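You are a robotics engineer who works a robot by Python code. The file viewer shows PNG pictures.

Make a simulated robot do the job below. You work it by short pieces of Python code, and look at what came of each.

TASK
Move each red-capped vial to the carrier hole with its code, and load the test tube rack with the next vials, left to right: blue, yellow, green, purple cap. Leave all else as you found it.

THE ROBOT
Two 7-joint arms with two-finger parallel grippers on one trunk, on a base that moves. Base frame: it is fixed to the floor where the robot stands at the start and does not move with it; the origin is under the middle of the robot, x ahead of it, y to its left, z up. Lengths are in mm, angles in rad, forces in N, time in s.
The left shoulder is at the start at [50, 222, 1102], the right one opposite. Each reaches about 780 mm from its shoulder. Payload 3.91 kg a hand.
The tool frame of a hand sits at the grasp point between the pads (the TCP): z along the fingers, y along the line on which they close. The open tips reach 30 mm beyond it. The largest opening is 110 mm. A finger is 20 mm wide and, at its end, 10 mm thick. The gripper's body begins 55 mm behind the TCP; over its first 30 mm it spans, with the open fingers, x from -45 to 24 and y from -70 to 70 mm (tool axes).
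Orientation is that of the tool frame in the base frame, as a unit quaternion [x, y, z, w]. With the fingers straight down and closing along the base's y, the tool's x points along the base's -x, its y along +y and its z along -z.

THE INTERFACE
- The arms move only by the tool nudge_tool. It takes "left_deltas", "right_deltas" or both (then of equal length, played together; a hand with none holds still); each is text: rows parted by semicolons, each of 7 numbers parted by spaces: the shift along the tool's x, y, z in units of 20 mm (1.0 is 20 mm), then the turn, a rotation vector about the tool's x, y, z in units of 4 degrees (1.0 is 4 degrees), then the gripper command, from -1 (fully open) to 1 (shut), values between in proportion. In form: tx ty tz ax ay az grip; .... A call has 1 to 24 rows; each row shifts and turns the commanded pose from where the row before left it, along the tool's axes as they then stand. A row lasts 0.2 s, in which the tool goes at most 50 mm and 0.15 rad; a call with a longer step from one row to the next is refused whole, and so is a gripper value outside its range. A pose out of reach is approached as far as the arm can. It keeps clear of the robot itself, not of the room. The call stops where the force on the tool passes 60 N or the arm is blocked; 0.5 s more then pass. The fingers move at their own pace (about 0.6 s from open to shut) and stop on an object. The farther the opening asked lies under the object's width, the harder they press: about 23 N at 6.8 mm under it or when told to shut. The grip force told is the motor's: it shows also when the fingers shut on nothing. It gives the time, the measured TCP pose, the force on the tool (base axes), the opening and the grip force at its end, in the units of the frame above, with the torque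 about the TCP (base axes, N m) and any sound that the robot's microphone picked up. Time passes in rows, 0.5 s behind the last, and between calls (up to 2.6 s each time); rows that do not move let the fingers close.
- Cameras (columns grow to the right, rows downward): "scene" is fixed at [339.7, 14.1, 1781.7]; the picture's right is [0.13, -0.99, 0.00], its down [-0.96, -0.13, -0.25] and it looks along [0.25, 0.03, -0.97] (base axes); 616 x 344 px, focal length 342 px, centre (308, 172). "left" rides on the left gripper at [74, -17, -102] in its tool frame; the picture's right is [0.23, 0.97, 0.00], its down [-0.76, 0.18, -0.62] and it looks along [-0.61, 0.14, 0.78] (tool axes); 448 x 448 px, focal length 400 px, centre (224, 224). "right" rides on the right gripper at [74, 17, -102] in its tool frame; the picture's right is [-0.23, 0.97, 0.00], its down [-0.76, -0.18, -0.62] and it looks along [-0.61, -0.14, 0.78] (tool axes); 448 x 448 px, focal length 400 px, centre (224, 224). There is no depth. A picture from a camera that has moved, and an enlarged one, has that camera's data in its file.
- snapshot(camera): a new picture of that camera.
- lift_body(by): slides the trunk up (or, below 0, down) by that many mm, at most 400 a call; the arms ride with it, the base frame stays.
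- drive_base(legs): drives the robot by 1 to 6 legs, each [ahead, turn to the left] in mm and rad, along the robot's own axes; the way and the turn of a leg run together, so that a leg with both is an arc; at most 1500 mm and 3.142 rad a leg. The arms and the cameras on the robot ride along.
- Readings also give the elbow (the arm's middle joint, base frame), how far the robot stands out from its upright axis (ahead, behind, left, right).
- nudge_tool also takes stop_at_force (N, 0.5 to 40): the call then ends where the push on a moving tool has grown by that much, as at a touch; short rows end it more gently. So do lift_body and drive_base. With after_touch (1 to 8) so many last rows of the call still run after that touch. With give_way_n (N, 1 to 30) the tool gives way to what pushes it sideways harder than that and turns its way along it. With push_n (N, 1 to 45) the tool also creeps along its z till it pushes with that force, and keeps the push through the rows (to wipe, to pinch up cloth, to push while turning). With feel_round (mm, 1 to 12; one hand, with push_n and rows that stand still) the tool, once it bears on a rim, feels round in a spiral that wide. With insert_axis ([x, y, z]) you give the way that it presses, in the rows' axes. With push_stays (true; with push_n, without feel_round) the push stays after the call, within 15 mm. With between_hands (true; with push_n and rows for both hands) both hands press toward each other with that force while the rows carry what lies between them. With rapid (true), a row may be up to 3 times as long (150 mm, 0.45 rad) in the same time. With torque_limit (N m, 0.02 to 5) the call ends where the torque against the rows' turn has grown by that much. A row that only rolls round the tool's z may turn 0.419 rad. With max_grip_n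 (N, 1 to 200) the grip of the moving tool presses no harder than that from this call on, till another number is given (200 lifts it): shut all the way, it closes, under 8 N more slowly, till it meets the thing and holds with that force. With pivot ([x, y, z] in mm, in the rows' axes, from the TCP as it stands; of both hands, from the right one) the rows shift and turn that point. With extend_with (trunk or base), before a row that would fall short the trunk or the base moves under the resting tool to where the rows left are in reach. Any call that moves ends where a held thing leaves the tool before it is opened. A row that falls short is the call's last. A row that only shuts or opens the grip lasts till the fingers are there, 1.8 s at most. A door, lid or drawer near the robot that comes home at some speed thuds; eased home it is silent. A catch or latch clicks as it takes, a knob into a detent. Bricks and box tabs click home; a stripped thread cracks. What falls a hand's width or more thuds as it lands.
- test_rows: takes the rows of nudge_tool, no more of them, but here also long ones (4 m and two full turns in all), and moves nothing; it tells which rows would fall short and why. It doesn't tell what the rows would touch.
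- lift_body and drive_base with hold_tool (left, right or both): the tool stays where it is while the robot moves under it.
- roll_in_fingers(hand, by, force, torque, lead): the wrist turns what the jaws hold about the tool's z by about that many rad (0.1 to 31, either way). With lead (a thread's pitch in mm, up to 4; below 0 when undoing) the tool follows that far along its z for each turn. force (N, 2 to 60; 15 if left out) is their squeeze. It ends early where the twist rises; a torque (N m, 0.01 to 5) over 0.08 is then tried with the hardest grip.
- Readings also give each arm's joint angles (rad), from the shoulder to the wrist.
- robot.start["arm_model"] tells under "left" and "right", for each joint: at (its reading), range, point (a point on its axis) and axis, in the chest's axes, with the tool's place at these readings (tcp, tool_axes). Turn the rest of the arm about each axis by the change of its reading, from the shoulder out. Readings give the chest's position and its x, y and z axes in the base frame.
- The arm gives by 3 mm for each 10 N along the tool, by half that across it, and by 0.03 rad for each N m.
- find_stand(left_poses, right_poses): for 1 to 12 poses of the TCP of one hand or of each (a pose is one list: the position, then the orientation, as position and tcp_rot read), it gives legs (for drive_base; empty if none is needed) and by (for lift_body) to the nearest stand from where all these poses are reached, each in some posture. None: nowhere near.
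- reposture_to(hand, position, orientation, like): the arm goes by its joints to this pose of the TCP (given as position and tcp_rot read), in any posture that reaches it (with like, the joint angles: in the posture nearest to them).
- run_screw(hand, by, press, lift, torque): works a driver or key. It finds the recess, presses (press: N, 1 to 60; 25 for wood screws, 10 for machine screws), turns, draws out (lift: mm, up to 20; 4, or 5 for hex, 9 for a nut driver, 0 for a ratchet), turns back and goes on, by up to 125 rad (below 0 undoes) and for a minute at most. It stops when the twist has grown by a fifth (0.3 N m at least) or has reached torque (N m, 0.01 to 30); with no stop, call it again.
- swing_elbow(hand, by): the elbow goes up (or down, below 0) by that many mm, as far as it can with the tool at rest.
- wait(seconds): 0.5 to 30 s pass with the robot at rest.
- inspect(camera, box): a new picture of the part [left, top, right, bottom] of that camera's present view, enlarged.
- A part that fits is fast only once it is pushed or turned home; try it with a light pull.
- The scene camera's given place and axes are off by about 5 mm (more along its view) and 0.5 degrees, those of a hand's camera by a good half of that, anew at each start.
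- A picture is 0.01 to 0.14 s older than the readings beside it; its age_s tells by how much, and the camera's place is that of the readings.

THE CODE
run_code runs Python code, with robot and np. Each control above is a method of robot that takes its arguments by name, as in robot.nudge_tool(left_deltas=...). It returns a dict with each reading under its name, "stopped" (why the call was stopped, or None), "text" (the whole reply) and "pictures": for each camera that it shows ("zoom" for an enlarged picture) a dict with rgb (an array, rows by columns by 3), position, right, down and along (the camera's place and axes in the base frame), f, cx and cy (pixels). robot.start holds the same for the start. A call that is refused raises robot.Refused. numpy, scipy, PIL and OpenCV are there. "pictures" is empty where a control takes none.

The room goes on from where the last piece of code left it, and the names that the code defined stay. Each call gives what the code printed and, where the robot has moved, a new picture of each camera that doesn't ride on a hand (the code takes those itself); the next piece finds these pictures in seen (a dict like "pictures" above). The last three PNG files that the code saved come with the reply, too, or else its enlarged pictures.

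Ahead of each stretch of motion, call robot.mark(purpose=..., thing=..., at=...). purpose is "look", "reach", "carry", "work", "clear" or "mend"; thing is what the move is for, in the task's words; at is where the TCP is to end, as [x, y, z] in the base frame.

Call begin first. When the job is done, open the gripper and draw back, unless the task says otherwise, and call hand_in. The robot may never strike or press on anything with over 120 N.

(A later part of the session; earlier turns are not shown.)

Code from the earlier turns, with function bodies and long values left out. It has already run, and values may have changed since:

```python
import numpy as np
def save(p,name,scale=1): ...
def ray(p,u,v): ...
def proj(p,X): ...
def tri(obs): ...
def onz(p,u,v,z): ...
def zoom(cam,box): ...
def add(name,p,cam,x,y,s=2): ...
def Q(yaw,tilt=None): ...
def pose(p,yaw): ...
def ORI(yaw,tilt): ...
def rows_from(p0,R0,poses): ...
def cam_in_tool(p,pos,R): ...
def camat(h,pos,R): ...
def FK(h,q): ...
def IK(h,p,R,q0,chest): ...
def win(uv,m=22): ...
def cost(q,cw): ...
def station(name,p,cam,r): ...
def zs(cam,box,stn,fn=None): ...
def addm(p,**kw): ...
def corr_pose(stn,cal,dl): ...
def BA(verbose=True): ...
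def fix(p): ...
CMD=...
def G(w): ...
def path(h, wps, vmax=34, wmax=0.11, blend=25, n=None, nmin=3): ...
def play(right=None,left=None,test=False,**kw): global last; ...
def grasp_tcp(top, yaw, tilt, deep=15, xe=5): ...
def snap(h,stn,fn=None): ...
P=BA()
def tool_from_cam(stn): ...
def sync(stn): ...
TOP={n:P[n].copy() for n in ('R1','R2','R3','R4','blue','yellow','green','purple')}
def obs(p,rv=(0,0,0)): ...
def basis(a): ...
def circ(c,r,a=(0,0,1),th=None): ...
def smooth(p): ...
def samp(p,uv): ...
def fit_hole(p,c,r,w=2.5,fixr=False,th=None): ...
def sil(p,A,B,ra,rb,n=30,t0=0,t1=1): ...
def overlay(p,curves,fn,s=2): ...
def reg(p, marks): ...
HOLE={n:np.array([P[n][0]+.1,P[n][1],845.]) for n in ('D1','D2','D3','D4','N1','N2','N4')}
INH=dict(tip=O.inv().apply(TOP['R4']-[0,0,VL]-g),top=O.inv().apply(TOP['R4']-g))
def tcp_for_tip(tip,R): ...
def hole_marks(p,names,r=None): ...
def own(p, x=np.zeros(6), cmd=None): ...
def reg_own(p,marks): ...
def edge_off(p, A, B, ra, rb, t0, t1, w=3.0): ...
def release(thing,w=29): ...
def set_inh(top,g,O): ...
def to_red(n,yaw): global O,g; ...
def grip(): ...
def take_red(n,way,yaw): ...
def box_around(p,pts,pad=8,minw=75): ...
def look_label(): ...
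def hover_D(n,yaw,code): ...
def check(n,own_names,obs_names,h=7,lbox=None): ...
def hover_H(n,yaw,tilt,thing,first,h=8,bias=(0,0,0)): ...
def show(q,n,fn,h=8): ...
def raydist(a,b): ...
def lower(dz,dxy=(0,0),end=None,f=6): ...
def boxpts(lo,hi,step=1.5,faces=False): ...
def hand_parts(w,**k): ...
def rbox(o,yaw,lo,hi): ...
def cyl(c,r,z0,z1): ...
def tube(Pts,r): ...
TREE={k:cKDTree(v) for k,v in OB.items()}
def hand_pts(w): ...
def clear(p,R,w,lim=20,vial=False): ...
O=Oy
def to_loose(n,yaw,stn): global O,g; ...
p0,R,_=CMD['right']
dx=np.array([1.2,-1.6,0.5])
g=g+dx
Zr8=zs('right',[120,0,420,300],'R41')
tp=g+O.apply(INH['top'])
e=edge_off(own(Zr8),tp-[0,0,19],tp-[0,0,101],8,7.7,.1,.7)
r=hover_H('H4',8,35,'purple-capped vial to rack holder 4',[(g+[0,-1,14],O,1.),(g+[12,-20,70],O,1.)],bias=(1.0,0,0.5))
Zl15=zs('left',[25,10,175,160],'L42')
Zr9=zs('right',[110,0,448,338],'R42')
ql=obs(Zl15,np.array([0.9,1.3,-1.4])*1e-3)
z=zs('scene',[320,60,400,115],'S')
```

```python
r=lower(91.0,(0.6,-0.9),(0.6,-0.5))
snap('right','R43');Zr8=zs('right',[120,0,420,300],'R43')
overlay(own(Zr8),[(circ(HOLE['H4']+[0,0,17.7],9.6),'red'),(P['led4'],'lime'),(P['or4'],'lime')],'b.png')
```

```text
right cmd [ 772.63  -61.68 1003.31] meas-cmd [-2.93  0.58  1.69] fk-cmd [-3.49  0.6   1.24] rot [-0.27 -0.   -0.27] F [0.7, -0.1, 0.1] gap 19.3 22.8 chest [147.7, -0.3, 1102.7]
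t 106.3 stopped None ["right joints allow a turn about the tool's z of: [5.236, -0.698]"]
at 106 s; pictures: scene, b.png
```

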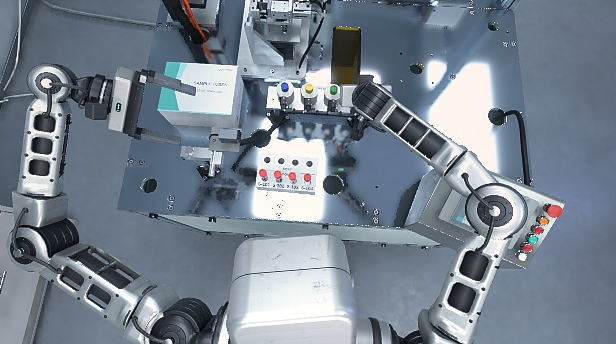

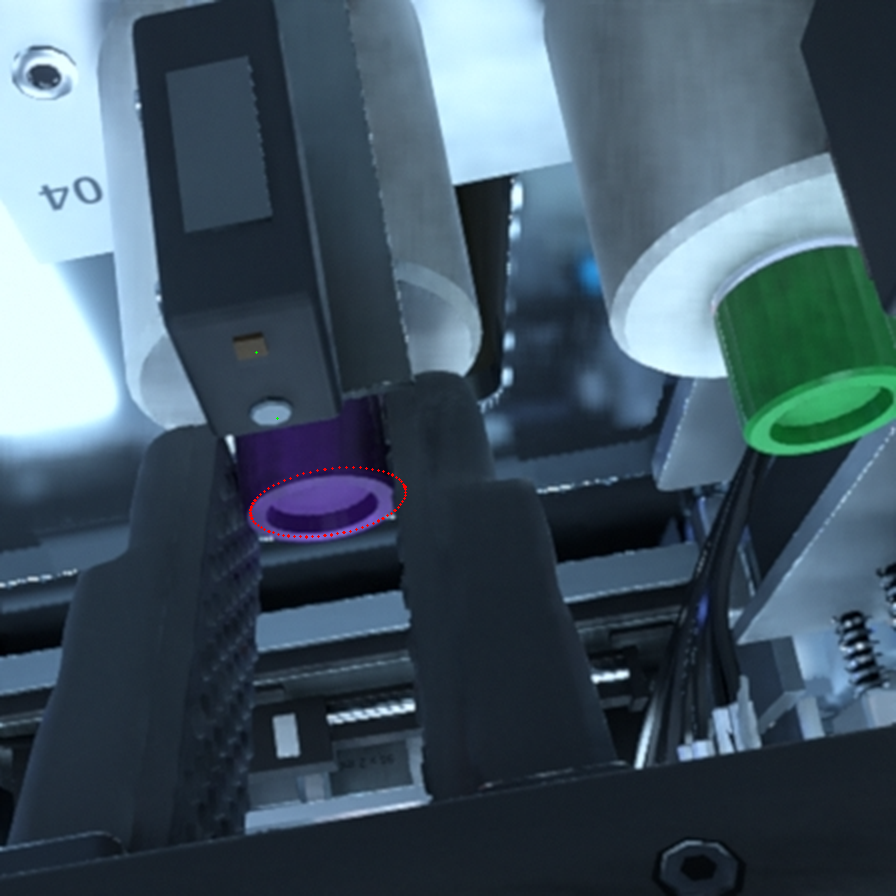

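```python
release('purple-capped vial',30)
p0,R,_=CMD['right'];end=np.array([640,-115,1125.])
robot.mark(purpose='clear',thing='test tube rack',at=end.tolist())
r=play(right=path('right',[(p0+[0,0,50],R,G(30)),(end,R,-1.)],blend=16))
snap('left','L50');rv=np.array([0.9,1.3,-1.4])*1e-3
z=obs(zs('left',[70,50,240,220],'L50'),rv);overlay(z,[(circ(HOLE['H%d'%i]+[0,0,17.7],9.7),'red') for i in (1,2,3,4)],'a.png')
z=obs(zs('left',[265,30,425,190],'L50'),rv);overlay(z,[(circ(HOLE['D%d'%i]+[0,0,61.3],9.7),'cyan') for i in (1,2,3,4)]+[(circ(HOLE[n],9.35),'lime') for n in ('N2','N4')],'b.png')
save(zoom('scene',[150,50,420,220]),'c.png',2)
```

```text
right cmd [ 772.63  -61.68 1003.31] meas-cmd [-3.13  0.68  1.49] fk-cmd [-4.06  1.08  0.84] rot [-0.34 -0.15 -0.41] F [-0.3, -0.4, -0.2] gap 30.4 0.0 chest [147.7, -0.2, 1102.7]
t 106.8 stopped None ["right joints allow a turn about the tool's z of: [5.236, -0.698]"]
right cmd [ 640. -115. 1125.] meas-cmd [-2.8  1.7  1.7] fk-cmd [-2.8   0.75  2.89] rot [-0.18 -0.25 -0.13] F [0.2, -0.5, 0.5] gap 110.0 0.0 chest [148.2, -0.7, 1102.3]
t 109.0 stopped None ["right joints allow a turn about the tool's z of: [5.236, -0.873]"]
at 109 s; pictures: scene, a.png, b.png, c.png
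```

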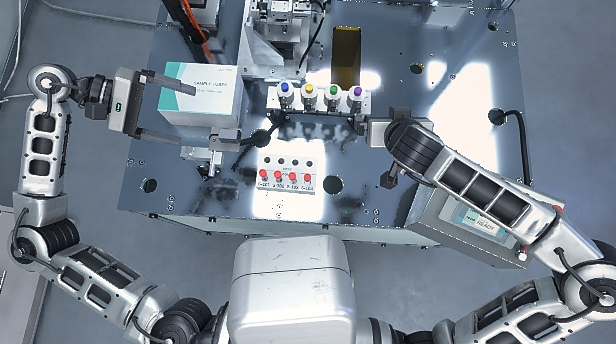

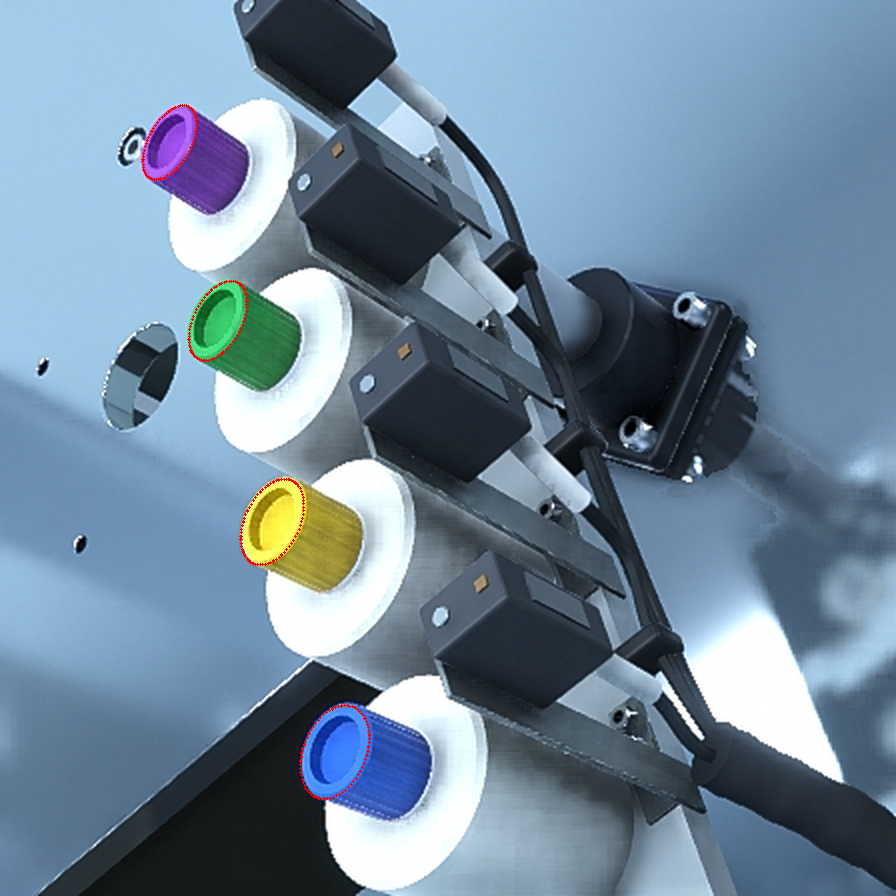

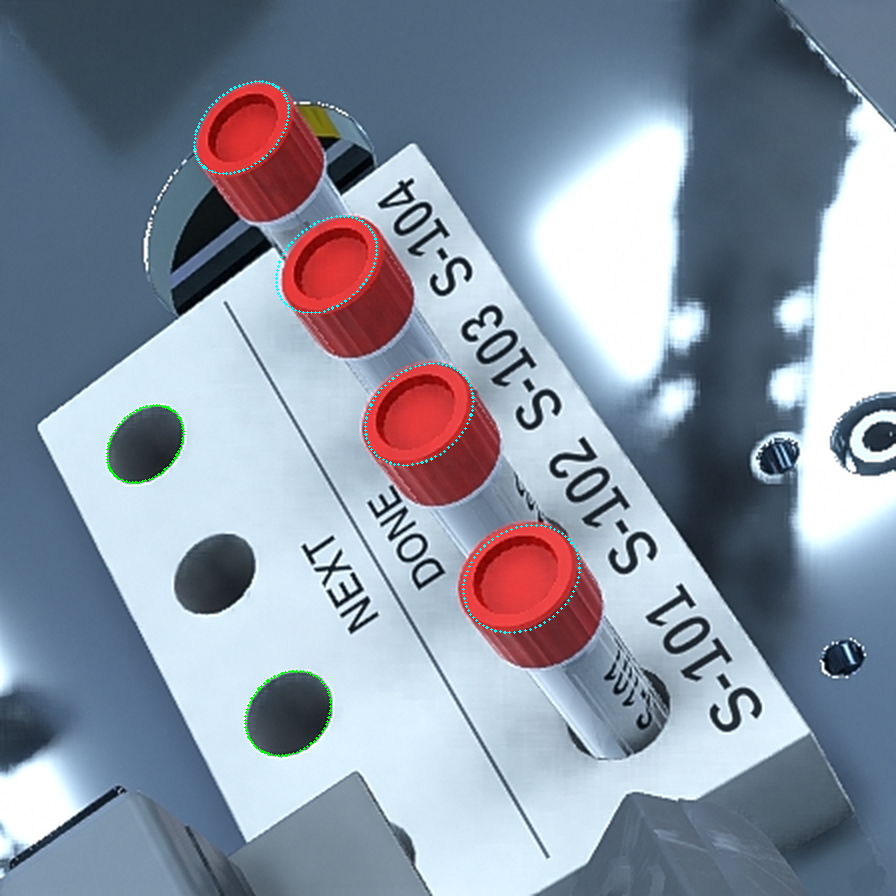

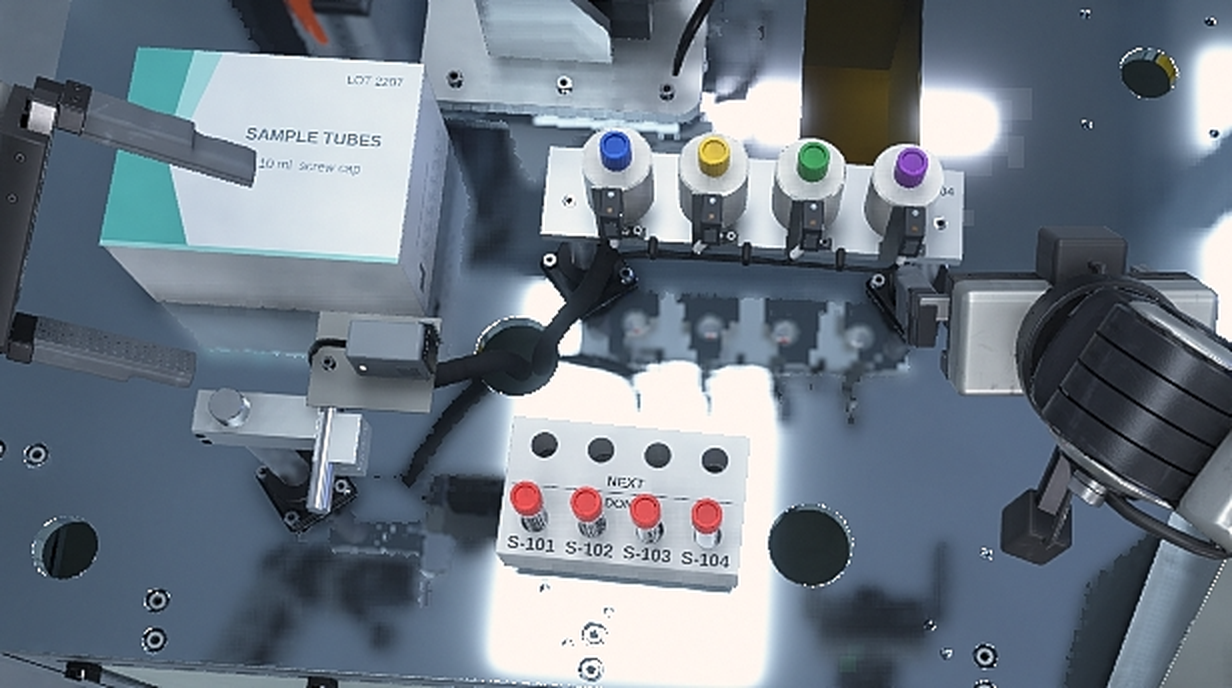

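Request:
hand_in()

```text
Handed in.
```

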